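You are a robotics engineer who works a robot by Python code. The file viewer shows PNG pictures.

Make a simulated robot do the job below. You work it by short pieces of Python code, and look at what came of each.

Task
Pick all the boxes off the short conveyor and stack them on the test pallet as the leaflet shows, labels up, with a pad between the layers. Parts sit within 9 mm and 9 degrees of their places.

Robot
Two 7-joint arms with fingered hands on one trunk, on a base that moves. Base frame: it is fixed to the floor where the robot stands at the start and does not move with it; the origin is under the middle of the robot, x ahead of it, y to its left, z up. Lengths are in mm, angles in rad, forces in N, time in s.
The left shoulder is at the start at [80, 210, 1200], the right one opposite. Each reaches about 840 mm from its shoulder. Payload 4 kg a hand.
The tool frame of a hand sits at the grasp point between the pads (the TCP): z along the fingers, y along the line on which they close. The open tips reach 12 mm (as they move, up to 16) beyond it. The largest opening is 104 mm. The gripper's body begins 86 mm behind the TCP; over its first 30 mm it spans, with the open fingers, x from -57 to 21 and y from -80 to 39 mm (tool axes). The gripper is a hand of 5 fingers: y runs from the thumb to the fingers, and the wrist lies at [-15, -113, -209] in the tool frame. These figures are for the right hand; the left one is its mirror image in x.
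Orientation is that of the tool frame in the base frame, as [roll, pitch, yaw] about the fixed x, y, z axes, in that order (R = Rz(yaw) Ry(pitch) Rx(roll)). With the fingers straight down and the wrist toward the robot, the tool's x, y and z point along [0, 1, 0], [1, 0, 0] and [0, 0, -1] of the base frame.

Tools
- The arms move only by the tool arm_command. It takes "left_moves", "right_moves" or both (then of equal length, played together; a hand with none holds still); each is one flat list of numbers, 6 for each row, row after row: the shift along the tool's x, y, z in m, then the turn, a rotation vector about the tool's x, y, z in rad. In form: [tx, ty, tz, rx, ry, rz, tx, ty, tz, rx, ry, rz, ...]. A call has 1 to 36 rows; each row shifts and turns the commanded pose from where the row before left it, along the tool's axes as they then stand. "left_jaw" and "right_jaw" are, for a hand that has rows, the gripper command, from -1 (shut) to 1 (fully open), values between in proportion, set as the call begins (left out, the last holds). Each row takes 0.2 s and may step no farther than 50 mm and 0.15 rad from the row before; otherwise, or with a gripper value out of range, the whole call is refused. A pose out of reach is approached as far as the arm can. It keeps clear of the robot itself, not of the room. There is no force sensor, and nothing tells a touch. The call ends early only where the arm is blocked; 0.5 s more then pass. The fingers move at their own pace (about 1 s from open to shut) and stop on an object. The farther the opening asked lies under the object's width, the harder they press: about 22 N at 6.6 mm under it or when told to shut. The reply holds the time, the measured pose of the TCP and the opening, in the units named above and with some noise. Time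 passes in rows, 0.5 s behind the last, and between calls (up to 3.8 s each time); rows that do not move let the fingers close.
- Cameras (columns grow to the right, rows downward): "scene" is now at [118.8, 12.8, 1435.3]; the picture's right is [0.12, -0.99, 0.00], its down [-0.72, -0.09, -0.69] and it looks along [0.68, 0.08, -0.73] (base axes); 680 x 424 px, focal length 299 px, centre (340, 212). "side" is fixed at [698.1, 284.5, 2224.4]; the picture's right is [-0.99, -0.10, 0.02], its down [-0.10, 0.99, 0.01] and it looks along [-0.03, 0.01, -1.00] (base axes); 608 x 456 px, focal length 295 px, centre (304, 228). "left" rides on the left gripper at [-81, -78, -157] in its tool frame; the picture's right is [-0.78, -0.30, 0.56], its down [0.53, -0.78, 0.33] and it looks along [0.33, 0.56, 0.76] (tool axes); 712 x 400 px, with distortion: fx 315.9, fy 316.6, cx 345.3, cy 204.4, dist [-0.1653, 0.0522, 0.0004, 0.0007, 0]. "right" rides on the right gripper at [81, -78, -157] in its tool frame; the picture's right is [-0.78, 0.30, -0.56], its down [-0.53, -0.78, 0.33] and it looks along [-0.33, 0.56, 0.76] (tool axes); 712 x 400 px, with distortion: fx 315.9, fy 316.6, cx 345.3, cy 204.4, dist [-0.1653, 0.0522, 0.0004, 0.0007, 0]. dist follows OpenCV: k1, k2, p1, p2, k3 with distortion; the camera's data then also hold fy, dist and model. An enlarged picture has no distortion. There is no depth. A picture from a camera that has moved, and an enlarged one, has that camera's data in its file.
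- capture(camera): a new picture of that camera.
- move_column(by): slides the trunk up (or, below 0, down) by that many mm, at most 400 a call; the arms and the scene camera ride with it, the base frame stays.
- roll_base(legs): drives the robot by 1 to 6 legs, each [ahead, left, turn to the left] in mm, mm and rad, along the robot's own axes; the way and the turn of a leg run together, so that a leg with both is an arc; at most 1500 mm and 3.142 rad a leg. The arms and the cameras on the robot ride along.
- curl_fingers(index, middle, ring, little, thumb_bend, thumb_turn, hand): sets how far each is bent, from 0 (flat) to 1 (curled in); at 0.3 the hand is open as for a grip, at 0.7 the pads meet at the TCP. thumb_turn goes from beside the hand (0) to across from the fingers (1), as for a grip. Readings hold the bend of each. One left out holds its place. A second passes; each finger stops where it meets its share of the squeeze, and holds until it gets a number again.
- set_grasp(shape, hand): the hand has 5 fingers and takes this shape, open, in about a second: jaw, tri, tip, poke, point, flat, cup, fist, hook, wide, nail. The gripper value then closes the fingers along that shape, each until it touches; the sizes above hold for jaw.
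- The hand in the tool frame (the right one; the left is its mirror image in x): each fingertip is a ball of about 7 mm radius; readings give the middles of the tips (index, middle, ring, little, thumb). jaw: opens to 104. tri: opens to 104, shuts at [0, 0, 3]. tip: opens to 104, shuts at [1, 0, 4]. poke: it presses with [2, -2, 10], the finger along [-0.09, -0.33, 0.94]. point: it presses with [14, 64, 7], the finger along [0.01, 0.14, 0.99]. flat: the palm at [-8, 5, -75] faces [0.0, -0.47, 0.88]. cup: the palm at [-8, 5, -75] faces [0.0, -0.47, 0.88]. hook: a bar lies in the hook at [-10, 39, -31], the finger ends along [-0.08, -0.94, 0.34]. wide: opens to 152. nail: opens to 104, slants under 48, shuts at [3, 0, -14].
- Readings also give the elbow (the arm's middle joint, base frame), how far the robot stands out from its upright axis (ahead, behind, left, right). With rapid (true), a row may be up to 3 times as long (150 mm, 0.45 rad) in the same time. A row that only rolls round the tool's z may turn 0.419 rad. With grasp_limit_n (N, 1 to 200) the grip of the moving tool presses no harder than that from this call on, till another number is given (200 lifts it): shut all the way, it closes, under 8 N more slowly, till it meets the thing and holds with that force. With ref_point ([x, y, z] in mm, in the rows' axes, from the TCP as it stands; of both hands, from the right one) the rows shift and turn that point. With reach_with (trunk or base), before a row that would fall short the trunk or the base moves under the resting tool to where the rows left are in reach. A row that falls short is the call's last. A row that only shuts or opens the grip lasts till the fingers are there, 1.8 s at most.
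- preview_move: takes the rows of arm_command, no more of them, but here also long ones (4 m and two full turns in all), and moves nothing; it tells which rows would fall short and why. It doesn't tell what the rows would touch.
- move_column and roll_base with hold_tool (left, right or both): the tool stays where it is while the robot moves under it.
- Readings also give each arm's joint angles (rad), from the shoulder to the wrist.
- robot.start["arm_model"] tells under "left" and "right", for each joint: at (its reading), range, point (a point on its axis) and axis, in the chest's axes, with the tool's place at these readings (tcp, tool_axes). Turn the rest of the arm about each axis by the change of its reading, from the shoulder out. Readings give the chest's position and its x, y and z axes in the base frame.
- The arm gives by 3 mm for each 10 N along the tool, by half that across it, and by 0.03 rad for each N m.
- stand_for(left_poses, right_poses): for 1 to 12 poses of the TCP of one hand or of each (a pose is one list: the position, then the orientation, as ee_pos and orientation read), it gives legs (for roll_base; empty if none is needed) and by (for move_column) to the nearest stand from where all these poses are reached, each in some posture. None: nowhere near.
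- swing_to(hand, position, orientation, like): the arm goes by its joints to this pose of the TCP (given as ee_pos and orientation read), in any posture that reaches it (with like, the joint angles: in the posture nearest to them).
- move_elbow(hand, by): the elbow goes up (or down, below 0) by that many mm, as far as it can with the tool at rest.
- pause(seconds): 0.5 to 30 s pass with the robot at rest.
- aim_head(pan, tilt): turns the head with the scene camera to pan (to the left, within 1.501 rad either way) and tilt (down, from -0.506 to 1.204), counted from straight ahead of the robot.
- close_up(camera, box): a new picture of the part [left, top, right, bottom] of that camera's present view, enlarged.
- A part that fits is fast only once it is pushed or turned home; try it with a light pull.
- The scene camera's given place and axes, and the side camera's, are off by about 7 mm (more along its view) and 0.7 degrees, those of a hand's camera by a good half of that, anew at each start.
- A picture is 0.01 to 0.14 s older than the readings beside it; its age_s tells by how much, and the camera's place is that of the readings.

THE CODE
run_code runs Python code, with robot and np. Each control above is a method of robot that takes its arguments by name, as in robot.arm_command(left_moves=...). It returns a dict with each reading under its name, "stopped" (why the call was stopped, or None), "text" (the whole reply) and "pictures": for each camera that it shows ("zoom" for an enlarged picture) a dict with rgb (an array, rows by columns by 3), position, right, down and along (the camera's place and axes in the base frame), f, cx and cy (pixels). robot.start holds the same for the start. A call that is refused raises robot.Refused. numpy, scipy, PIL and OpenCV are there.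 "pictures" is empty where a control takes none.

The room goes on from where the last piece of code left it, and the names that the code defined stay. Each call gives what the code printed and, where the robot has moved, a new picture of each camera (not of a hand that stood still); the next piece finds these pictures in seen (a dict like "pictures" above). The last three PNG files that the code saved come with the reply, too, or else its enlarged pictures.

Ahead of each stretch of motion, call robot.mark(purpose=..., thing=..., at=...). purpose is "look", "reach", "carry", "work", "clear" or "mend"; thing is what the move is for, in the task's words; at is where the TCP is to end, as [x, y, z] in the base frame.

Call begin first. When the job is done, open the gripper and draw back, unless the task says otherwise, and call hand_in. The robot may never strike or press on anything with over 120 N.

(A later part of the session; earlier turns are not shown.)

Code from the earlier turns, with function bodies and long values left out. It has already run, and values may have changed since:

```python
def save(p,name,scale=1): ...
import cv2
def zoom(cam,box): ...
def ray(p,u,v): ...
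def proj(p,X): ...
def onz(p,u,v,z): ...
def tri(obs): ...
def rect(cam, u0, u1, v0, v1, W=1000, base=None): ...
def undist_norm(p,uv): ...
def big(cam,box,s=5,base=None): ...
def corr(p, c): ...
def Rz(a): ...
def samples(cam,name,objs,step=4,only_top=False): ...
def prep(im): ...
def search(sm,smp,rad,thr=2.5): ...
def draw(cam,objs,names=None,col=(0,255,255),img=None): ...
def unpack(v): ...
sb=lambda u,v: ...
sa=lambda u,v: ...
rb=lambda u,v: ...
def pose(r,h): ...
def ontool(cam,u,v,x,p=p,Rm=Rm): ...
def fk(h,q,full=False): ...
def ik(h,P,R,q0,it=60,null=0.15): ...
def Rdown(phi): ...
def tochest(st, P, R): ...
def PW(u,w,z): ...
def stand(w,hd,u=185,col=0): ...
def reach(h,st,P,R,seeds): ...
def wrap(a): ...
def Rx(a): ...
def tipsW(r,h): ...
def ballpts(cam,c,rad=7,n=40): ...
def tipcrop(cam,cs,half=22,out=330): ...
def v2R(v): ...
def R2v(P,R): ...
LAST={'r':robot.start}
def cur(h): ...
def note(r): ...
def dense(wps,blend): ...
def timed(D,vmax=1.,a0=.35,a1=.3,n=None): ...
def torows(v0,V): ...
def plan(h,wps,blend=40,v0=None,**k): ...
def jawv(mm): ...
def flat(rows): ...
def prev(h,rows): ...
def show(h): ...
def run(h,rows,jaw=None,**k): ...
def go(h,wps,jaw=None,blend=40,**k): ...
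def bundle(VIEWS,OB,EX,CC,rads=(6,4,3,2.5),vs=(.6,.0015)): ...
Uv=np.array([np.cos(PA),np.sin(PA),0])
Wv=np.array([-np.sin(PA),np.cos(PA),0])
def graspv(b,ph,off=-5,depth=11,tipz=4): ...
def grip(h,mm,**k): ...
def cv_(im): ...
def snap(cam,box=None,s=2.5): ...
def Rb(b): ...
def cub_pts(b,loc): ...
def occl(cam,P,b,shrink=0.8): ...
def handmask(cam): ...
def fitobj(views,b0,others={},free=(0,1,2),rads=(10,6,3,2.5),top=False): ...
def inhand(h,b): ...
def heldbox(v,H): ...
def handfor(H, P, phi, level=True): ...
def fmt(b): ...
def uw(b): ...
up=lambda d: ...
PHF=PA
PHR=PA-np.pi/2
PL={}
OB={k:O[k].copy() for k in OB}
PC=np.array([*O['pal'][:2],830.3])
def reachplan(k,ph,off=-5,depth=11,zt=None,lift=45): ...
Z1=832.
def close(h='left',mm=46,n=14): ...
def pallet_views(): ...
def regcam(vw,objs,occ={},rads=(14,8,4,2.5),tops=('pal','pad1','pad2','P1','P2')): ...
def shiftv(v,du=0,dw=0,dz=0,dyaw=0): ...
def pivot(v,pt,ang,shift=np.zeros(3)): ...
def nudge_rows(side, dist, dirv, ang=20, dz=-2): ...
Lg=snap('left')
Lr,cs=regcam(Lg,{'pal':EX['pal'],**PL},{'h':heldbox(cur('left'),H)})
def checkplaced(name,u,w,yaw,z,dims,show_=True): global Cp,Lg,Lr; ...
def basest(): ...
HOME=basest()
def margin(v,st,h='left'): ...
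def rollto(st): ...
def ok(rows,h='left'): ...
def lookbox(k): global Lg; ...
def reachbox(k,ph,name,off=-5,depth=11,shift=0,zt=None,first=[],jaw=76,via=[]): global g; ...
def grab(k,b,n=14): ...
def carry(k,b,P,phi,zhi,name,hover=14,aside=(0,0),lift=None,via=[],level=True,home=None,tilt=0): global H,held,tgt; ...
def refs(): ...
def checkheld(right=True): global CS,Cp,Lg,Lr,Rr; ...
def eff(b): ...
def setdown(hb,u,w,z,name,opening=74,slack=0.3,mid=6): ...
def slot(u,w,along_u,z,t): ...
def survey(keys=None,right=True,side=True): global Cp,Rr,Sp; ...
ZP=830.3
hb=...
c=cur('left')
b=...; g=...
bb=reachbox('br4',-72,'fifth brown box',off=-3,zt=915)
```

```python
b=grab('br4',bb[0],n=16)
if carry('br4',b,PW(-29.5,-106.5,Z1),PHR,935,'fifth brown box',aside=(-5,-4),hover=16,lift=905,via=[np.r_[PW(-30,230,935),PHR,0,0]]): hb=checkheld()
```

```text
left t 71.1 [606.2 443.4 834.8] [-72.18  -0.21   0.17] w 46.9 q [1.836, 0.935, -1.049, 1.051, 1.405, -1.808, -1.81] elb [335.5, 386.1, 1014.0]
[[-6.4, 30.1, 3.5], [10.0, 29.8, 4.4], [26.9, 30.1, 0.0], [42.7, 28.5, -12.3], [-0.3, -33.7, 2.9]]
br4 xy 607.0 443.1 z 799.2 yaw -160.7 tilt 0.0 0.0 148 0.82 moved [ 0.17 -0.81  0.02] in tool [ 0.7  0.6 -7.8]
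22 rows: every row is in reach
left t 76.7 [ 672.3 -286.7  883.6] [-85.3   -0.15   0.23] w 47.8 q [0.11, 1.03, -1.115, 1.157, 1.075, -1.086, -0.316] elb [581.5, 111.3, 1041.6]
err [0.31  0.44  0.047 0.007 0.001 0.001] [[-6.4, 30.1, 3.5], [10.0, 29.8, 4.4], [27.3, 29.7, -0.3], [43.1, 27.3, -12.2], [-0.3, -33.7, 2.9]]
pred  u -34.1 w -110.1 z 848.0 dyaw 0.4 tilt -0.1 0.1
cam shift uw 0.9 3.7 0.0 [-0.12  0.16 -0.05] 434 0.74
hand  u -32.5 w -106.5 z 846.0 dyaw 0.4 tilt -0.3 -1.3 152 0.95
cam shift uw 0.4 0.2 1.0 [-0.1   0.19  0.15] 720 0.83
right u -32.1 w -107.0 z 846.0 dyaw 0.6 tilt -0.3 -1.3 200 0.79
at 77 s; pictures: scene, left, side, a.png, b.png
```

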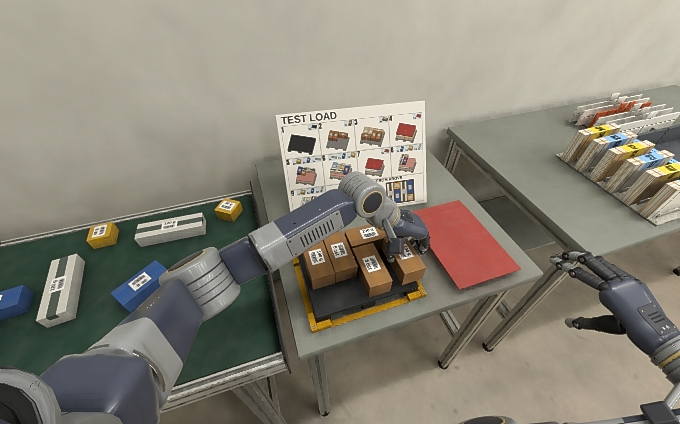

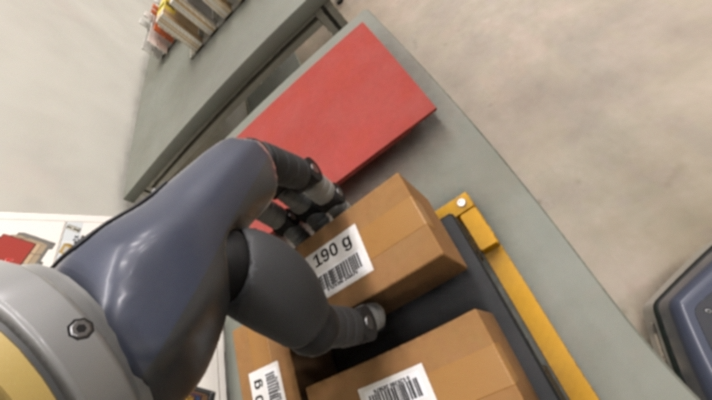

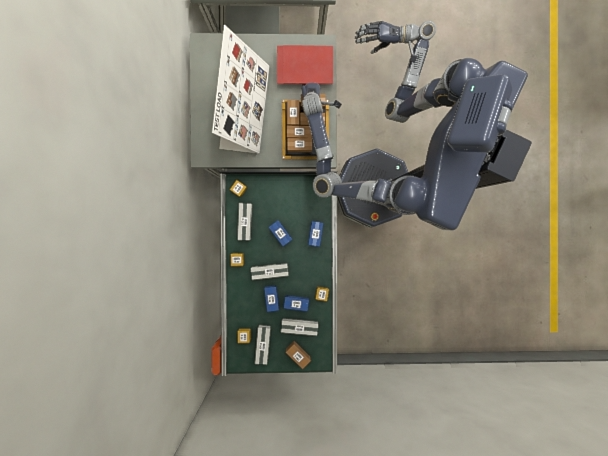

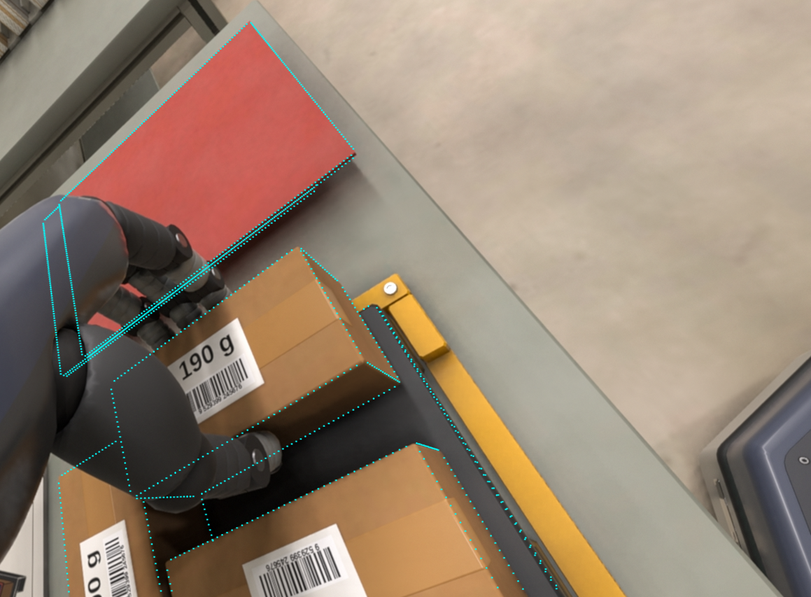

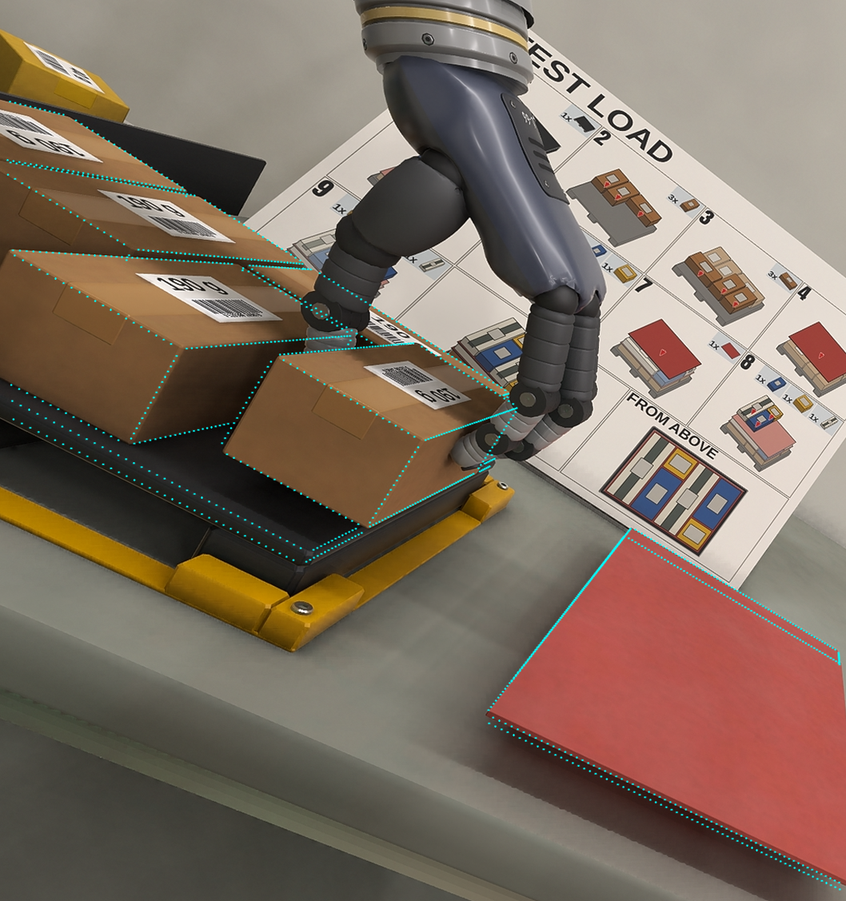

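```python
def nudge(side,dist,dirv,name,ang=20,dz=-2,dyaw=0):
    V,rows=nudge_rows(side,dist,dirv,ang,dz); V[:,3]+=np.radians(dyaw)*np.minimum(1,np.arange(1,len(V)+1)/4); rows=torows(cur('left'),V)
    if not ok(rows): return False
    robot.mark(purpose='work',thing=name+' (nudge into its place)',at=list(map(float,V[-1][:3])))
    run('left',rows); show('left'); print(cur('left')-V[-1]); return True
def checkplaced(name,b0):
    global Lg,Lr,Rr
    Lg=snap('left',[200,20,712,400],2); Lr,cs=regcam(Lg,refs(),{'h':b0},rads=(9,5,3,2.5))
    a,n,f=fitobj([Lr],b0,others=PL,rads=(10,6,3,2.5)); print('hand ',uw(a[:7]),n,f)
    Rr,_=regcam(cv_(big('right',[0,0,300,330],3)),refs(),{'h':a},rads=(8,4,2.5))
    a2,n,f=fitobj([Rr],a[:7],others=PL,rads=(8,4,2.5)); print('right',uw(a2[:7]),n,f)
    save(draw(Lr,{**refs(),name:a}),'a.png',.7); save(draw(Rr,{**refs(),name:a2}),'b.png',.8)
    return (a[:7]+a2[:7])/2
setdown(hb,-30.3,-106.5,ZP,'fifth brown box',opening=57)
ft=tipsW(LAST['r'],'left')+CS[:3]; print('tips w',(ft-PC)@Wv)
nudge('fingers',23,Wv,'fifth brown box',dyaw=.5)
pb=checkplaced('F',slot(-29.5,-87,True,ZP,'br'))
```

```text
move 1.4 0.2 -15.4 0
left t 77.6 [ 673.7 -285.9  869.4] [-85.3   -0.15   0.34] w 47.8 q [0.106, 1.007, -1.117, 1.129, 1.07, -1.058, -0.344] elb [576.1, 114.1, 1033.5]
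err [-0.016  0.458  1.183 -0.     0.     0.002]
left t 78.7 [ 673.1 -286.3  868.1] [-85.36   0.02   0.29] w 56.9 q [0.106, 1.007, -1.117, 1.127, 1.07, -1.058, -0.344] elb [576.1, 114.1, 1033.5]
[[-5.6, 34.6, 4.2], [10.2, 35.2, 3.3], [28.3, 35.6, -0.3], [42.6, 36.7, -12.2], [0.3, -37.7, 3.2]] [0.48, 0.48, 0.48, 0.49, 0.48, 1.0]
tips w [-139.988 -140.899 -141.657 -143.042  -67.818]
7 rows: every row is in reach
left t 80.4 [ 671.8 -267.8  877.1] [-84.99  19.8    0.24] w 57.1 q [-0.072, 1.203, -1.173, 0.908, 1.11, -1.342, -0.265] elb [594.4, 59.3, 1084.5]
[ 0.833 -1.444 -0.87  -0.004 -0.004 -0.001]
cam shift uw -0.2 1.4 -0.9 [-0.29 -0.21 -0.29] 350 0.62
hand  u -28.9 w -89.9 z 830.3 dyaw -1.3 118 0.92
cam shift uw 0.2 0.3 0.9 [-0.11  0.18  0.15] 801 0.79
right u -27.2 w -89.5 z 830.3 dyaw -1.0 203 0.92
at 80 s; pictures: scene, left, side, a.png, b.png
```

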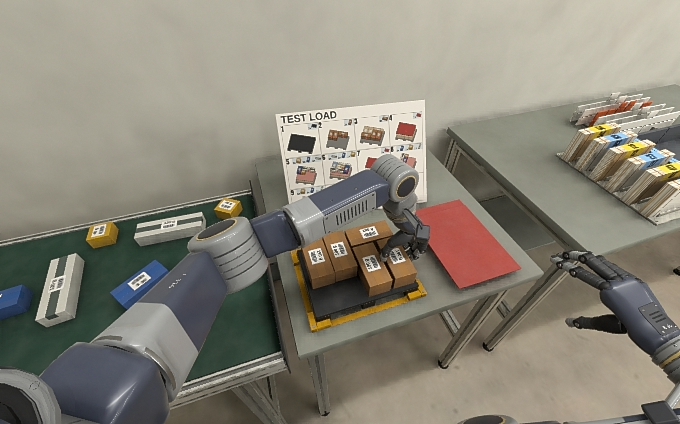

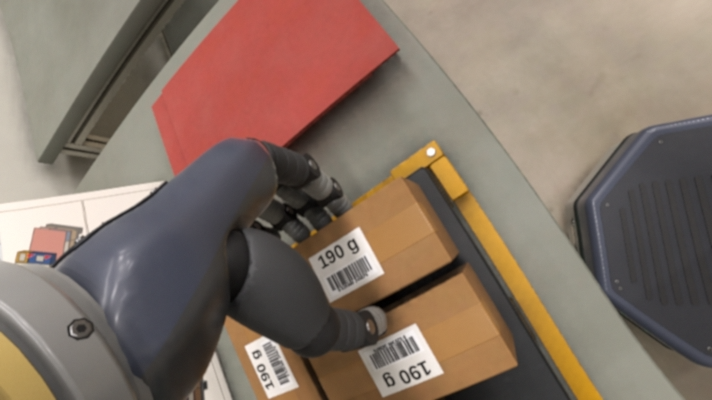

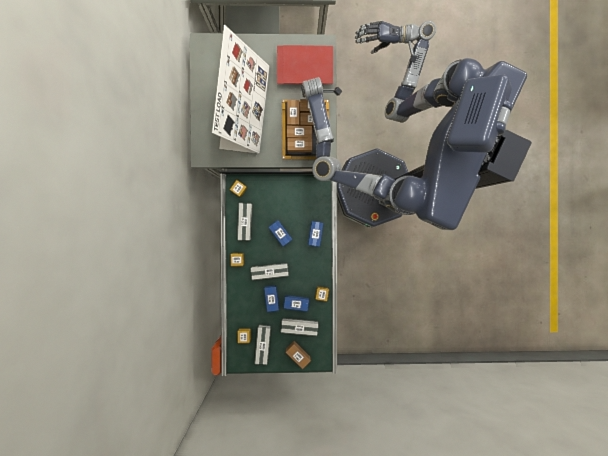

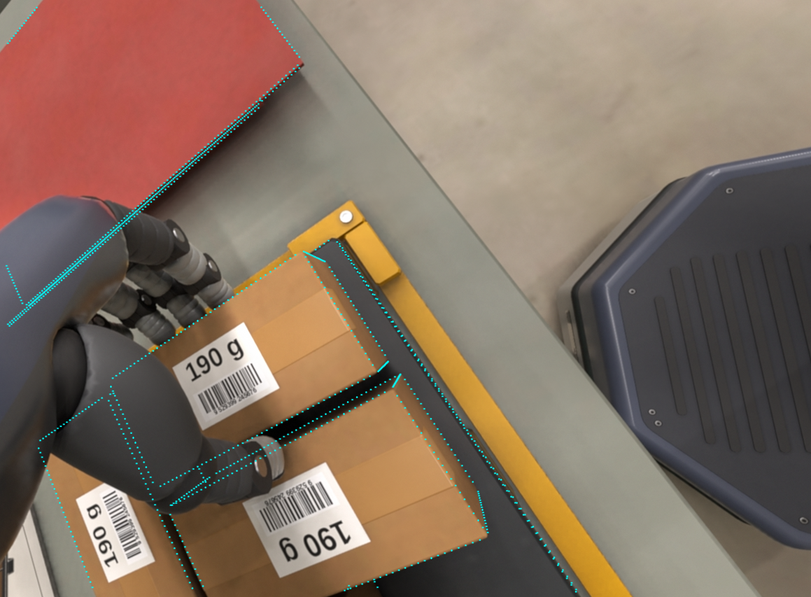

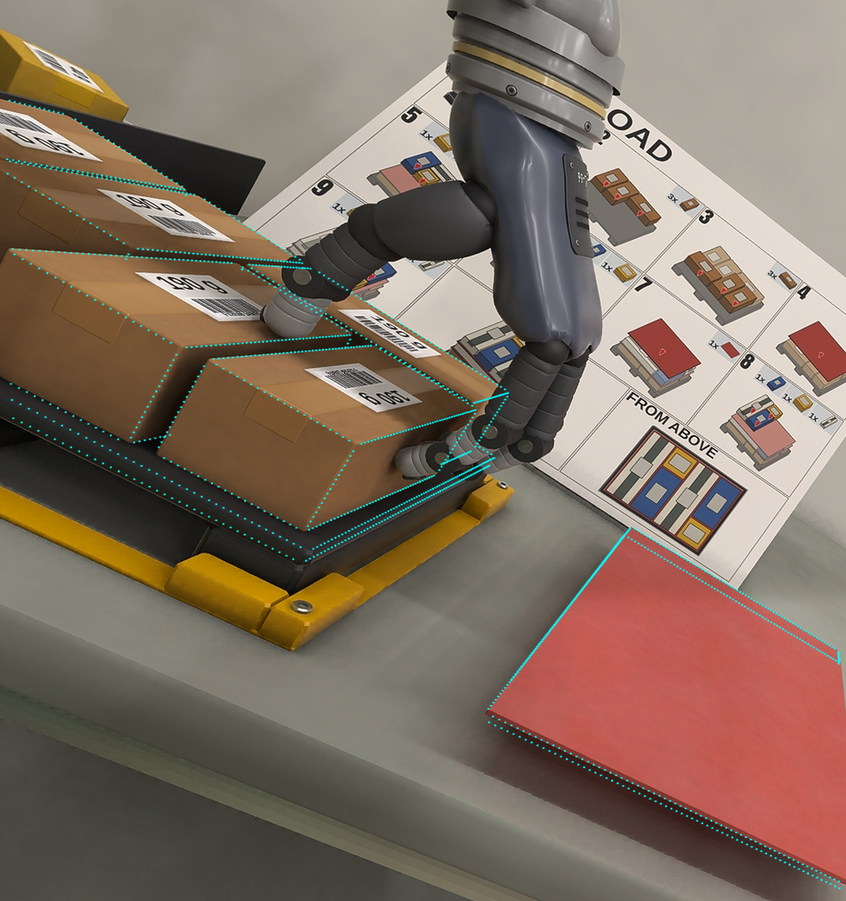

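```python
p,Rm=pose(LAST['r'],'left')
Rz_=cv_(big('right',[90,90,190,175],6))
im=(255*(Rz_['rgb']/255.)**.6).astype(np.uint8); im=cv2.resize(im,None,fx=1.5,fy=1.5,interpolation=cv2.INTER_CUBIC)
def toolof(cam,u,v,x): return ontool(cam,u,v,x,p,Rm).round(1)
print('idx DIP',toolof(Rr,440/.8,457/.8,-13),'idx PIP',toolof(Rr,492/.8,432/.8,-14),'mid PIP',toolof(Rr,531/.8,448/.8,2),'thumb IP',toolof(Rr,298/.8,277/.8,-10),'idx tip',toolof(Rr,413/.8,462/.8,-6),'thumb tip',toolof(Rr,288/.8,318/.8,0),'thumb MCP',toolof(Rr,375/.8,237/.8,0),'thumb base',toolof(Rr,480/.8,215/.8,0))
for y in range(20,71,5):
    for z in range(-40,16,5):
        q=proj(Rz_,p+Rm@[11,y,z])[0]*1.5; big_=(y%10==0 and z%10==0); cv2.circle(im,tuple(np.round(q).astype(int).tolist()),2 if big_ else 1,(255,0,0) if big_ else (255,255,0),-1)
        if y%20==0 and z%20==0: cv2.putText(im,f'{y},{z}',(int(q[0])+4,int(q[1])),0,.45,(0,255,255),1)
c=cur('left'); t=shiftv(c,-.5,2.8,0,1.0); run('left',torows(c,[(c+t)/2,t])); show('left')
PL['F']=checkplaced('F',slot(-28,-87,True,ZP,'br'))
save(im,'c.png')
```

```text
idx DIP [-13.   41.5  -9. ] idx PIP [-14.   45.2 -34.7] mid PIP [  2.   58.7 -36.9] thumb IP [-10.  -43.1 -15.6] idx tip [-6.  36.3  5.2] thumb tip [  0.  -36.7   4.5] thumb MCP [  0.  -42.4 -47.1] thumb base [  0.  -27.6 -87.9]
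left t 81.1 [ 670.5 -263.3  877.4] [-84.13  20.03   0.24] w 57.1 q [-0.059, 1.199, -1.173, 0.929, 1.103, -1.349, -0.243] elb [596.4, 61.7, 1081.6]
cam shift uw -0.9 3.7 -1.4 [-0.26 -0.39 -0.44] 380 0.57
hand  u -29.2 w -85.7 z 830.3 dyaw -1.5 117 0.91
cam shift uw -0.2 0.5 1.4 [-0.16  0.2   0.14] 797 0.74
right u -27.6 w -85.4 z 830.3 dyaw -1.1 205 0.88
at 81 s; pictures: scene, left, side, a.png, b.png, c.png
```

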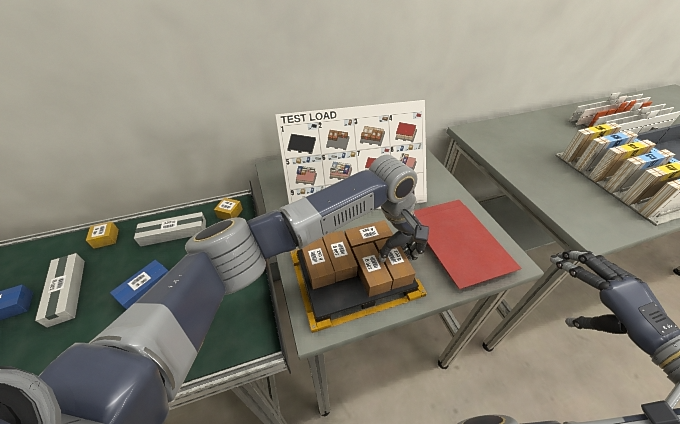

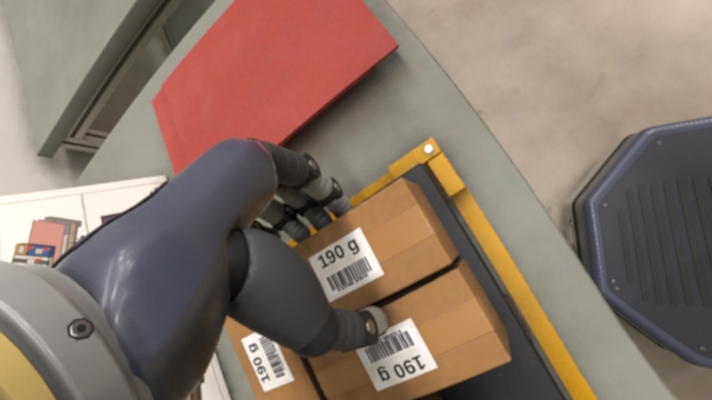

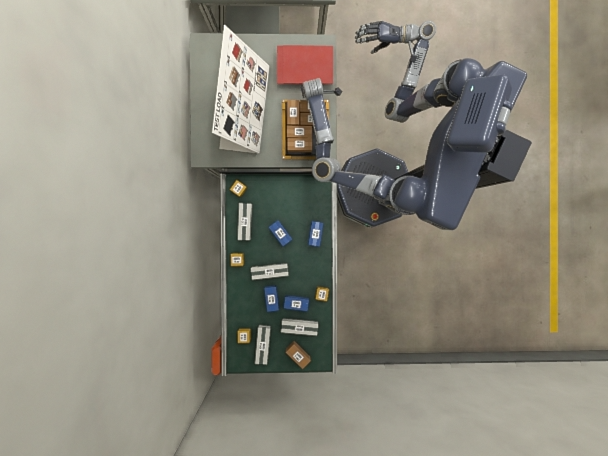

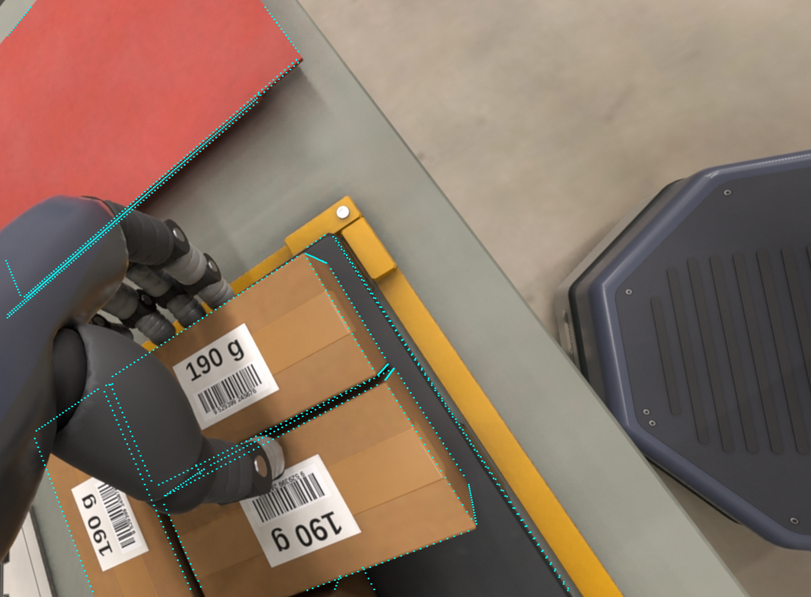

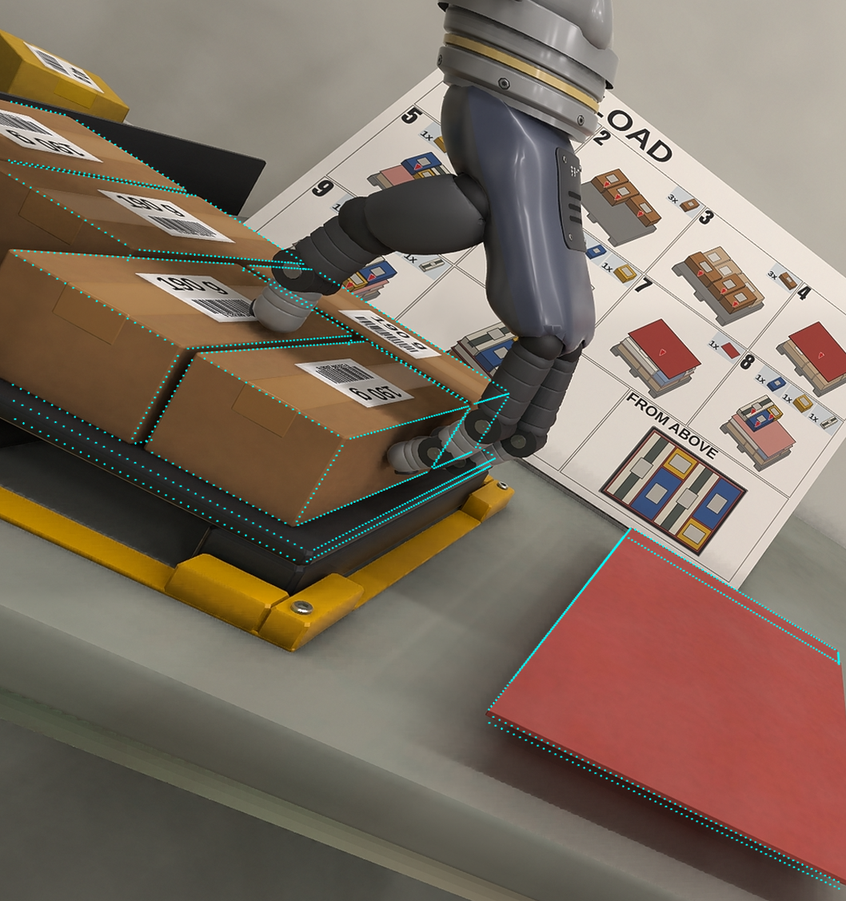

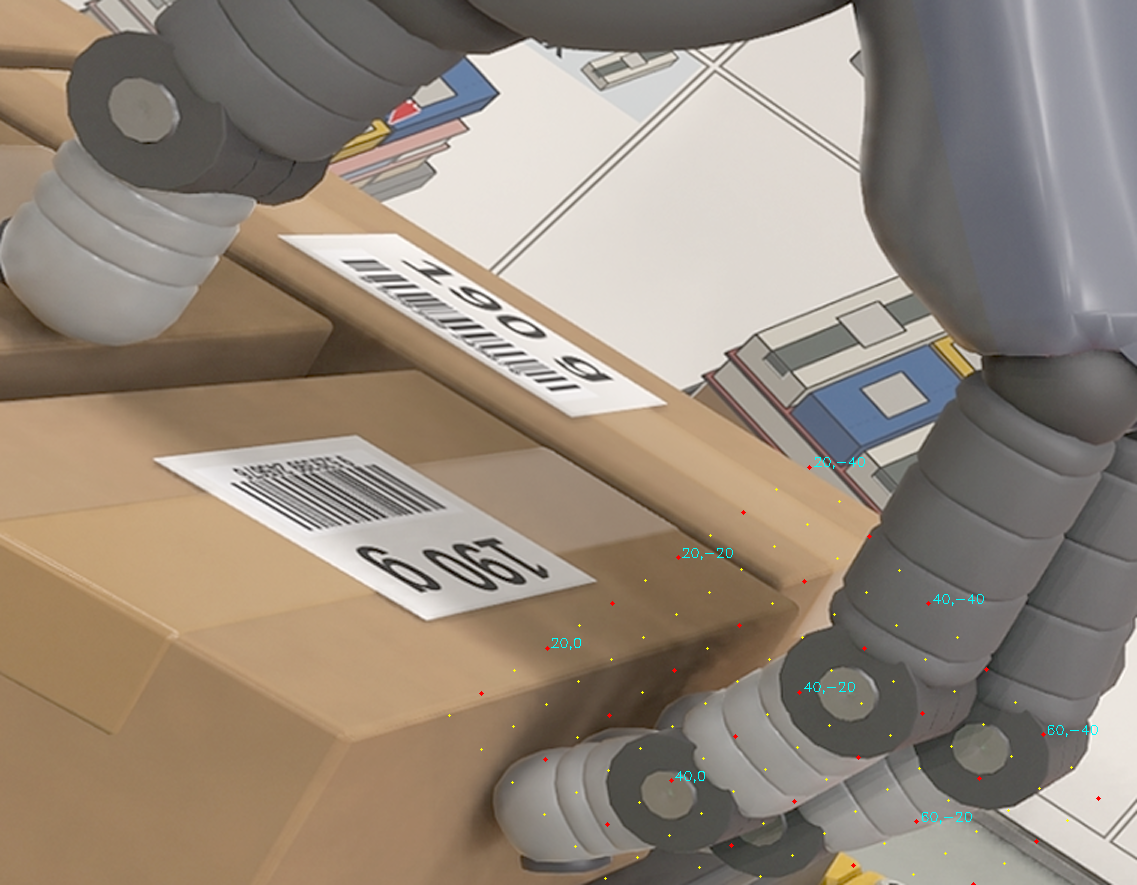

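```python
def reachbox(k,ph,name,off=-3,depth=11,shift=0,zt=None,first=[],jaw=76,via=[],tilt=0,above=65):
    global g
    b=OB[k]; opts=[wrap(b[2]+i*np.pi/2) for i in (range(4) if k[:2]=='ye' else (1,3))]
    ph=min(opts,key=lambda a:abs(wrap(a-np.radians(ph)))); g=graspv(b,ph,off,depth)
    if tilt: g=pivot(g,np.array([0,-34*np.sign(tilt),4.]),tilt)
    c=cur('left'); zt=zt or max(c[2]+45,895)
    a=c.copy();a[2]=zt; b_=g.copy(); b_[2]=max(g[2]+70,min(zt,930))
    st=HOME+np.r_[shift*Wv[:2],0,0]; d=np.r_[st[:2]-basest()[:2],0,0,0,0]
    if shift and np.linalg.norm(d)>25:
        V,rows=plan('left',first+[a]+via+[g+up(above)-d],blend=[25]*(1+len(first))+[80]*len(via))
        if not ok(rows): return
        robot.mark(purpose='reach',thing=name,at=list(map(float,g[:3])))
        run('left',rows,jaw=jaw); show('left'); rollto(st)
        V,rows=plan('left',[g+up(30),g],blend=20,a1=.22)
        if not ok(rows): return
        run('left',rows)
    else:
        V,rows=plan('left',first+[a]+via+[b_,g],blend=[25]*(1+len(first))+[80]*len(via)+[40],a1=.22)
        if not ok(rows): return
        robot.mark(purpose='reach',thing=name,at=list(map(float,g[:3])))
        run('left',rows,jaw=jaw)
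    show('left'); print('err',cur('left')-g); return lookbox(k)
bb=reachbox('br6',51,'sixth brown box',off=-2,depth=9,shift=190,zt=928,tilt=-10,above=72,via=[np.r_[PW(-30,230,925),np.radians(-30),0,0]])
```

```text
25 rows: every row is in reach
left t 87.1 [651.6 703.4 901.6] [50.6  -9.72 -0.  ] w 76.2 q [1.557, 0.852, -0.18, 1.007, 0.286, -1.044, -0.192] elb [405.0, 353.2, 987.2]
base [161.7   170.2    -0.345   0.7  ]
5 rows: every row is in reach
left t 91.1 [630.7 893.4 830.8] [50.54 -9.77  0.06] w 76.2 q [1.541, 0.78, -0.169, 0.883, 0.298, -0.855, -0.246] elb [377.1, 528.5, 975.6]
err [-0.031 -1.037 -0.887  0.     0.004  0.001]
br6 xy 629.2 898.5 z 799.2 yaw 140.6 tilt 0.0 0.0 141 0.96 moved [-0.07  2.67  0.  ] in tool [  4.4   5.  -11.2]
at 91 s; pictures: scene, right, left, side, a.png
```

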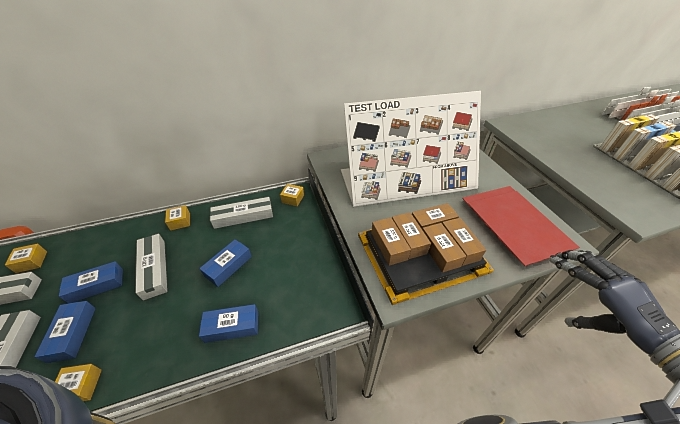

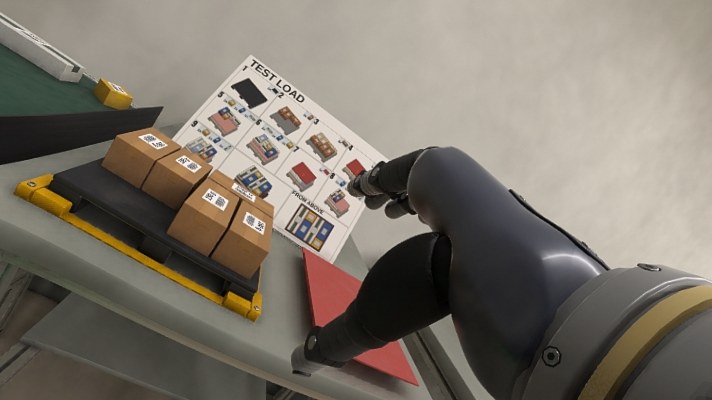

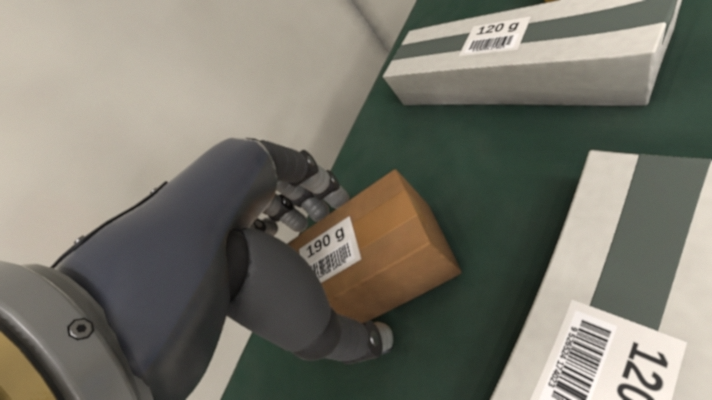

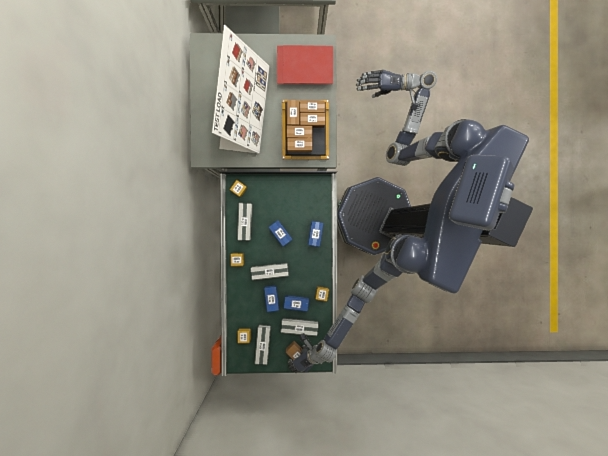

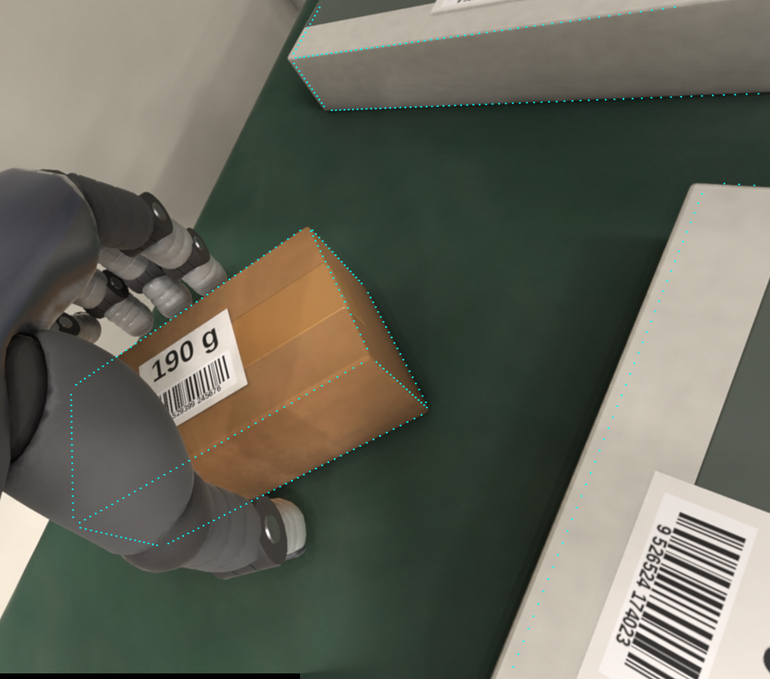

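```python
b=grab('br6',bb[0],n=14)
b2,n,f=fitobj([Lg],b[:7],free=(0,1,2,3,7,8),rads=(6,4,2.5)); print(fmt(b2),n,f)
if carry('br6',b,PW(-78,58.7,Z1),PHF,925,'sixth brown box',aside=(-5,5),hover=16,lift=900): hb=checkheld()
```

```text
left t 92.4 [631.3 892.7 832.2] [50.53 -9.77  0.12] w 48.2 q [1.543, 0.784, -0.169, 0.881, 0.3, -0.857, -0.25] elb [377.1, 528.5, 975.6]
[[-6.4, 31.1, 3.4], [11.5, 30.3, 3.7], [27.2, 31.9, 0.3], [42.3, 32.1, -12.5], [-0.9, -33.9, 2.8]]
br6 xy 627.6 896.6 z 799.2 yaw 141.5 tilt 0.0 0.0 147 0.88 moved [-1.63 -1.89  0.02] in tool [  5.4   2.4 -10.2]
xy 627.6 896.6 z 799.4 yaw 141.5 tilt -0.1 -0.0 150 0.92
22 rows: every row is in reach
left t 97.9 [581.9  63.6 921.6] [  5.06 -10.18   0.29] w 48.2 q [1.442, -0.599, -2.002, 1.901, -1.145, -1.428, 0.621] elb [218.2, 206.6, 947.4]
base [191.1   -15.8    -0.347   0.4  ]
4 rows: every row is in reach
left t 101.2 [ 607.4 -125.4  878.8] [ 4.43 -9.89 -0.06] w 48.7 q [1.361, -0.492, -1.906, 1.848, -1.066, -1.363, 0.738] elb [246.5, 47.9, 933.9]
err [ 0.686 -0.819 -2.153 -0.006 -0.002 -0.003] [[-6.9, 30.5, 3.5], [11.4, 31.3, 3.1], [26.9, 31.0, -0.2], [43.0, 30.7, -12.2], [-1.2, -34.4, 2.5]]
pred  u -82.3 w 62.7 z 845.8 dyaw -0.4 tilt -0.1 0.2
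cam shift uw -0.2 1.1 0.3 [-0.11  0.01  0.05] 738 0.81
hand  u -83.6 w 61.3 z 845.8 dyaw 0.1 tilt -1.3 1.6 150 0.91
cam shift uw -0.4 -0.0 -1.0 [-0.14  0.04  0.16] 1032 0.8
right u -84.9 w 60.6 z 845.8 dyaw -0.3 tilt -1.3 1.6 20 0.9
at 101 s; pictures: scene, right, left, side, a.png, b.png
```

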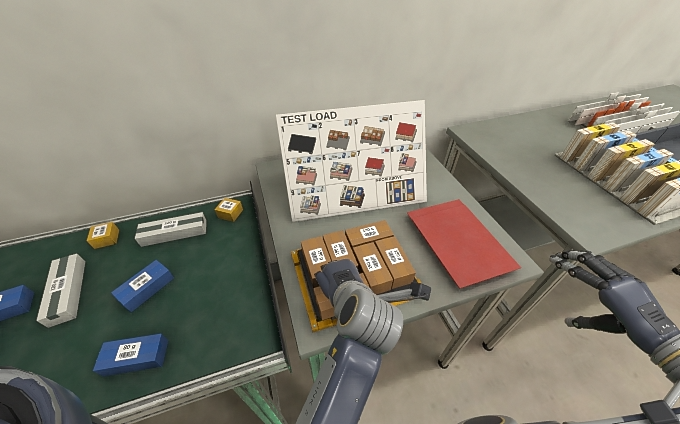

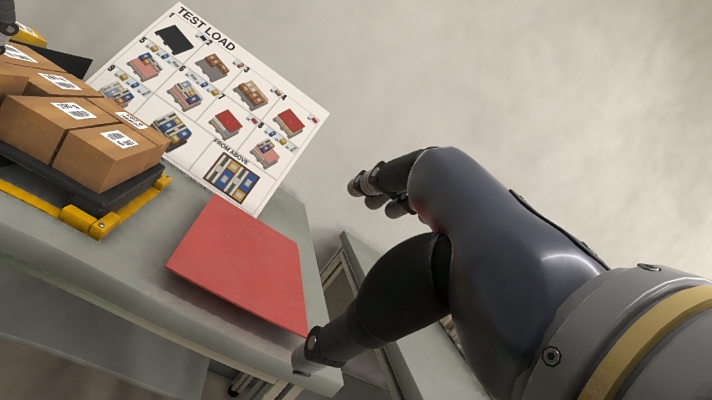

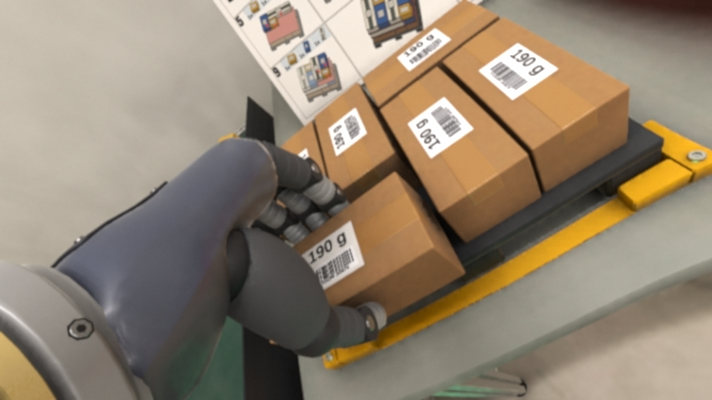

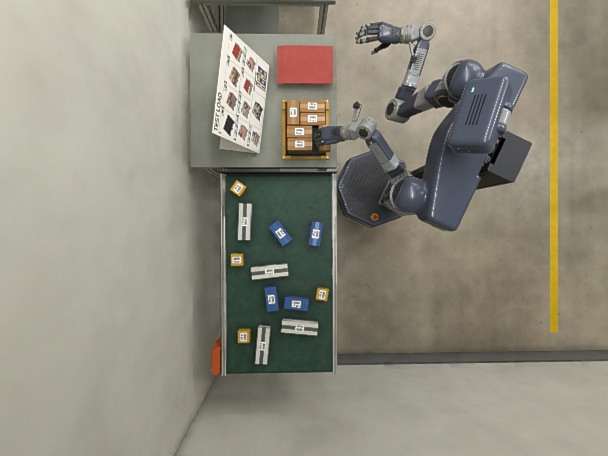

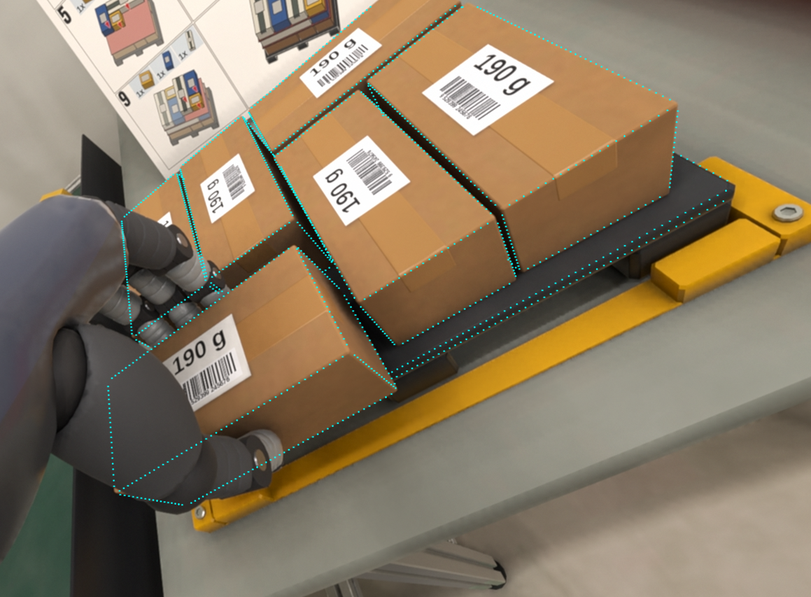

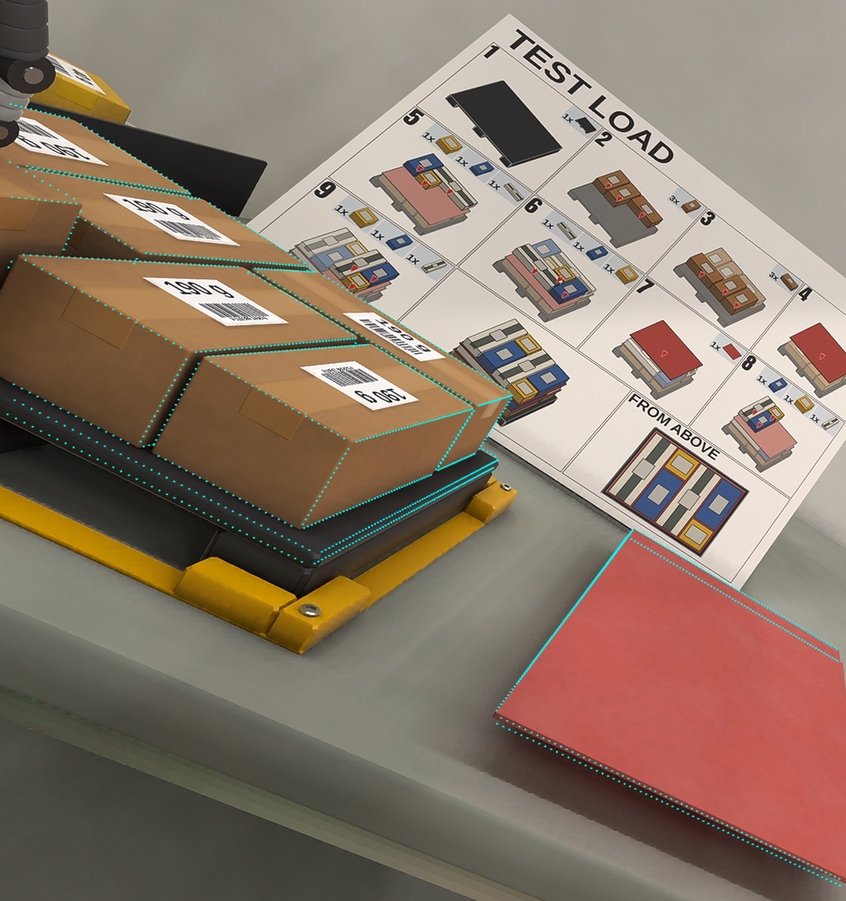

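```python
def nudge(side,dist,dirv,name,ang=20,dz=-2,dyaw=0,lat=np.zeros(3)):
    V,rows=nudge_rows(side,dist,dirv,ang,dz); k=np.minimum(1,np.arange(1,len(V)+1)/3)
    V[:,3]+=np.radians(dyaw)*k; V[:,:3]+=k[:,None]*lat; rows=torows(cur('left'),V)
    if not ok(rows): return False
    robot.mark(purpose='work',thing=name+' (nudge into its place)',at=list(map(float,V[-1][:3])))
    run('left',rows); show('left'); print(cur('left')-V[-1]); return True
setdown(hb,-78.5,58.7,ZP,'sixth brown box',opening=57)
Lg=snap('left',[200,20,712,400],2); b0=slot(-78.5,58.7,False,ZP,'br'); Lr,CS=regcam(Lg,refs(),{'h':b0},rads=(9,5,3,2.5))
a,n,f=fitobj([Lr],b0,others=PL,rads=(10,6,3,2.5)); print('hand ',uw(a[:7]),n,f)
ft=tipsW(LAST['r'],'left')+CS[:3]; print('tips u',(ft-PC)@Uv,'w',(ft-PC)@Wv,'z',ft[:,2])
save(draw(Lr,{**refs(),'h':a}),'a.png')
```

```text
move 5.8 -3.5 -15.2 0
left t 102.0 [ 612.6 -126.9  864.5] [ 4.43 -9.89 -0.06] w 48.4 q [1.365, -0.475, -1.887, 1.81, -1.051, -1.328, 0.766] elb [250.1, 52.9, 931.8]
err [-0.945  1.403  0.894  0.     0.     0.   ]
left t 103.3 [ 610.6 -127.1  864.5] [ 4.48 -9.89  0.  ] w 57.8 q [1.367, -0.469, -1.89, 1.808, -1.047, -1.33, 0.771] elb [250.0, 51.8, 931.1]
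[[-6.3, 33.6, 4.8], [11.1, 35.3, 3.9], [27.7, 35.9, 0.0], [42.7, 35.2, -12.4], [-0.4, -38.1, 3.7]] [0.49, 0.48, 0.48, 0.5, 0.47, 1.0]
cam shift uw 0.6 0.4 -1.3 [-0.26  0.1   0.09] 647 0.77
hand  u -78.4 w 59.9 z 830.3 dyaw -0.2 139 0.9
tips u [ -45.808  -43.897  -43.602  -46.083 -116.481] w [48.777 66.138 82.736 97.795 56.268] z [864.256 865.434 869.379 881.475 853.026]
at 103 s; pictures: scene, left, side, a.png
```

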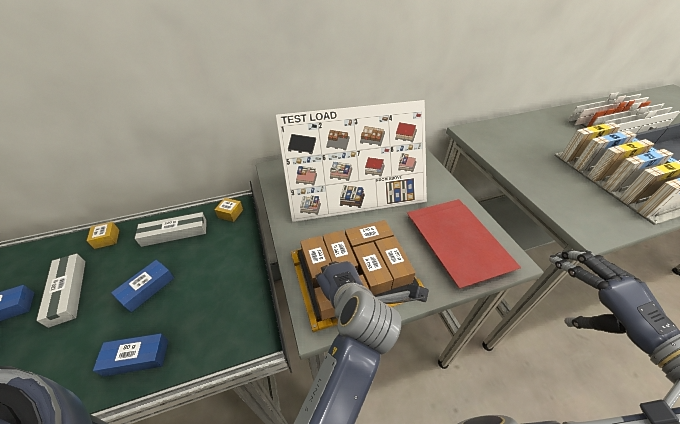

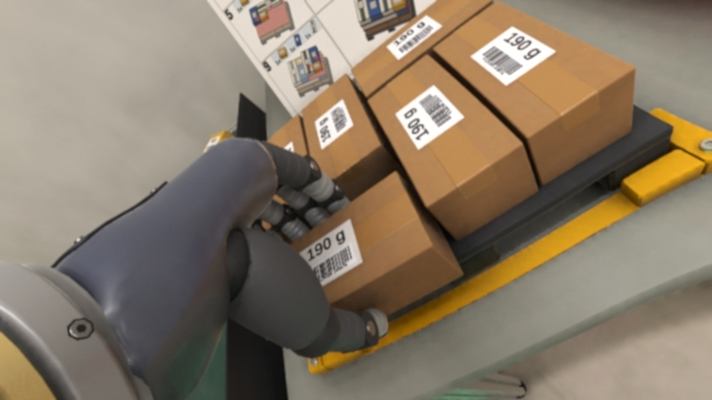

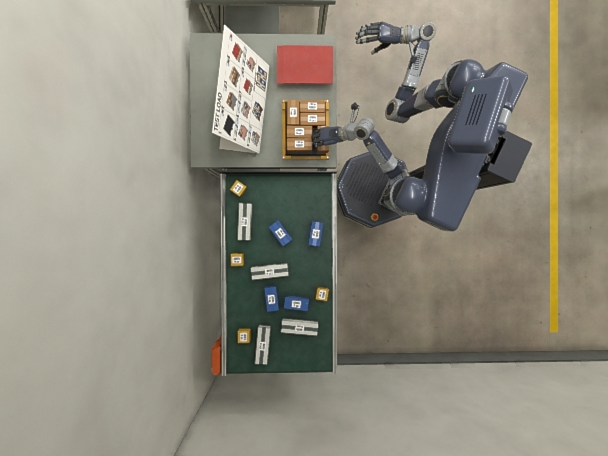

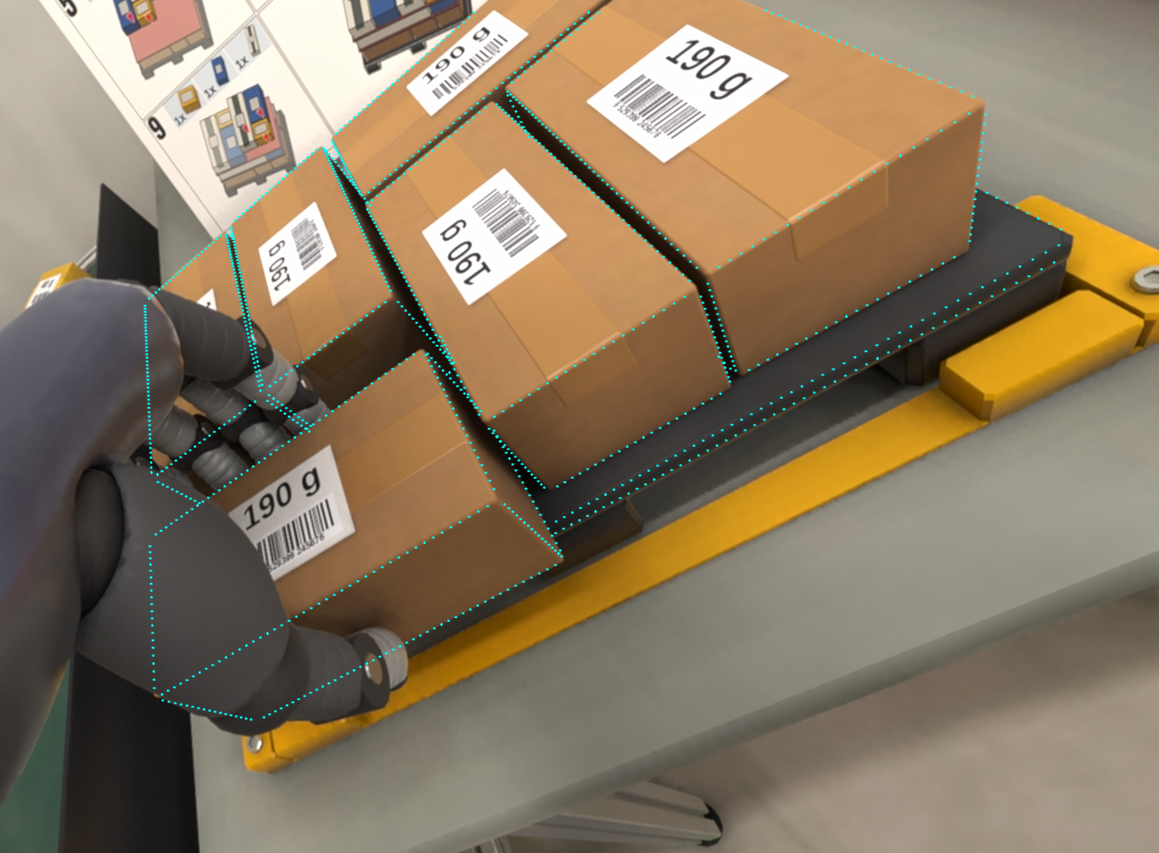

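```python
def nudge_rows(side,dist,dirv,ang=20,dz=-2,pre=0.):
    r=LAST['r']; ft=np.array(r['left_fingertips']); c=cur('left')
    pt=ft[:3].mean(0)*[0,1,1] if side=='fingers' else ft[4]*[0,1,1]; sg=1 if side=='fingers' else -1
    V=[pivot(c,pt,sg*ang*a,dirv*(d+pre*e)+[0,0,dz*a]) for a,d,e in((.2,.4,.7),(.5,1,1),(.8,1.5,1),(1,3,1))]
    d0=3+pre; n=int(np.ceil((dist-d0)/7))
    V+=[pivot(c,pt,sg*ang,dirv*(d0+(dist-d0)*(1-(1-(i+1)/n)**1.3))+[0,0,dz]) for i in range(n)]
    return np.array(V),torows(c,V)
def nudge(side,dist,dirv,name,ang=20,dz=-2,dyaw=0,lat=np.zeros(3),pre=0.):
    V,rows=nudge_rows(side,dist,dirv,ang,dz,pre); k=np.minimum(1,np.arange(1,len(V)+1)/3)
    V[:,3]+=np.radians(dyaw)*k; V[:,:3]+=k[:,None]*lat; rows=torows(cur('left'),V)
    if not ok(rows): return False
    robot.mark(purpose='work',thing=name+' (nudge into its place)',at=list(map(float,V[-1][:3])))
    run('left',rows); show('left'); print(cur('left')-V[-1]); return True
nudge('thumb',25.5,Uv,'sixth brown box',ang=17,dz=2,lat=3*Wv,pre=2.2)
pb=checkplaced('D',slot(-58,59.5,False,ZP,'br'))
```

```text
7 rows: every row is in reach
left t 105.1 [ 632.8 -121.4  877. ] [  4.54 -26.79   0.26] w 56.3 q [1.215, -0.284, -1.902, 1.773, -1.234, -1.26, 1.058] elb [268.1, 106.9, 910.3]
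[1.708 0.51  0.157 0.001 0.002 0.004]
cam shift uw -1.1 -0.9 -0.3 [-0.    0.17  0.08] 713 0.77
hand  u -53.9 w 61.6 z 830.3 dyaw 0.4 157 0.86
cam shift uw -0.3 -0.3 -0.5 [-0.19  0.09  0.19] 1037 0.79
right u -54.2 w 61.6 z 830.3 dyaw 0.5 36 0.97
at 105 s; pictures: scene, left, side, a.png, b.png
```

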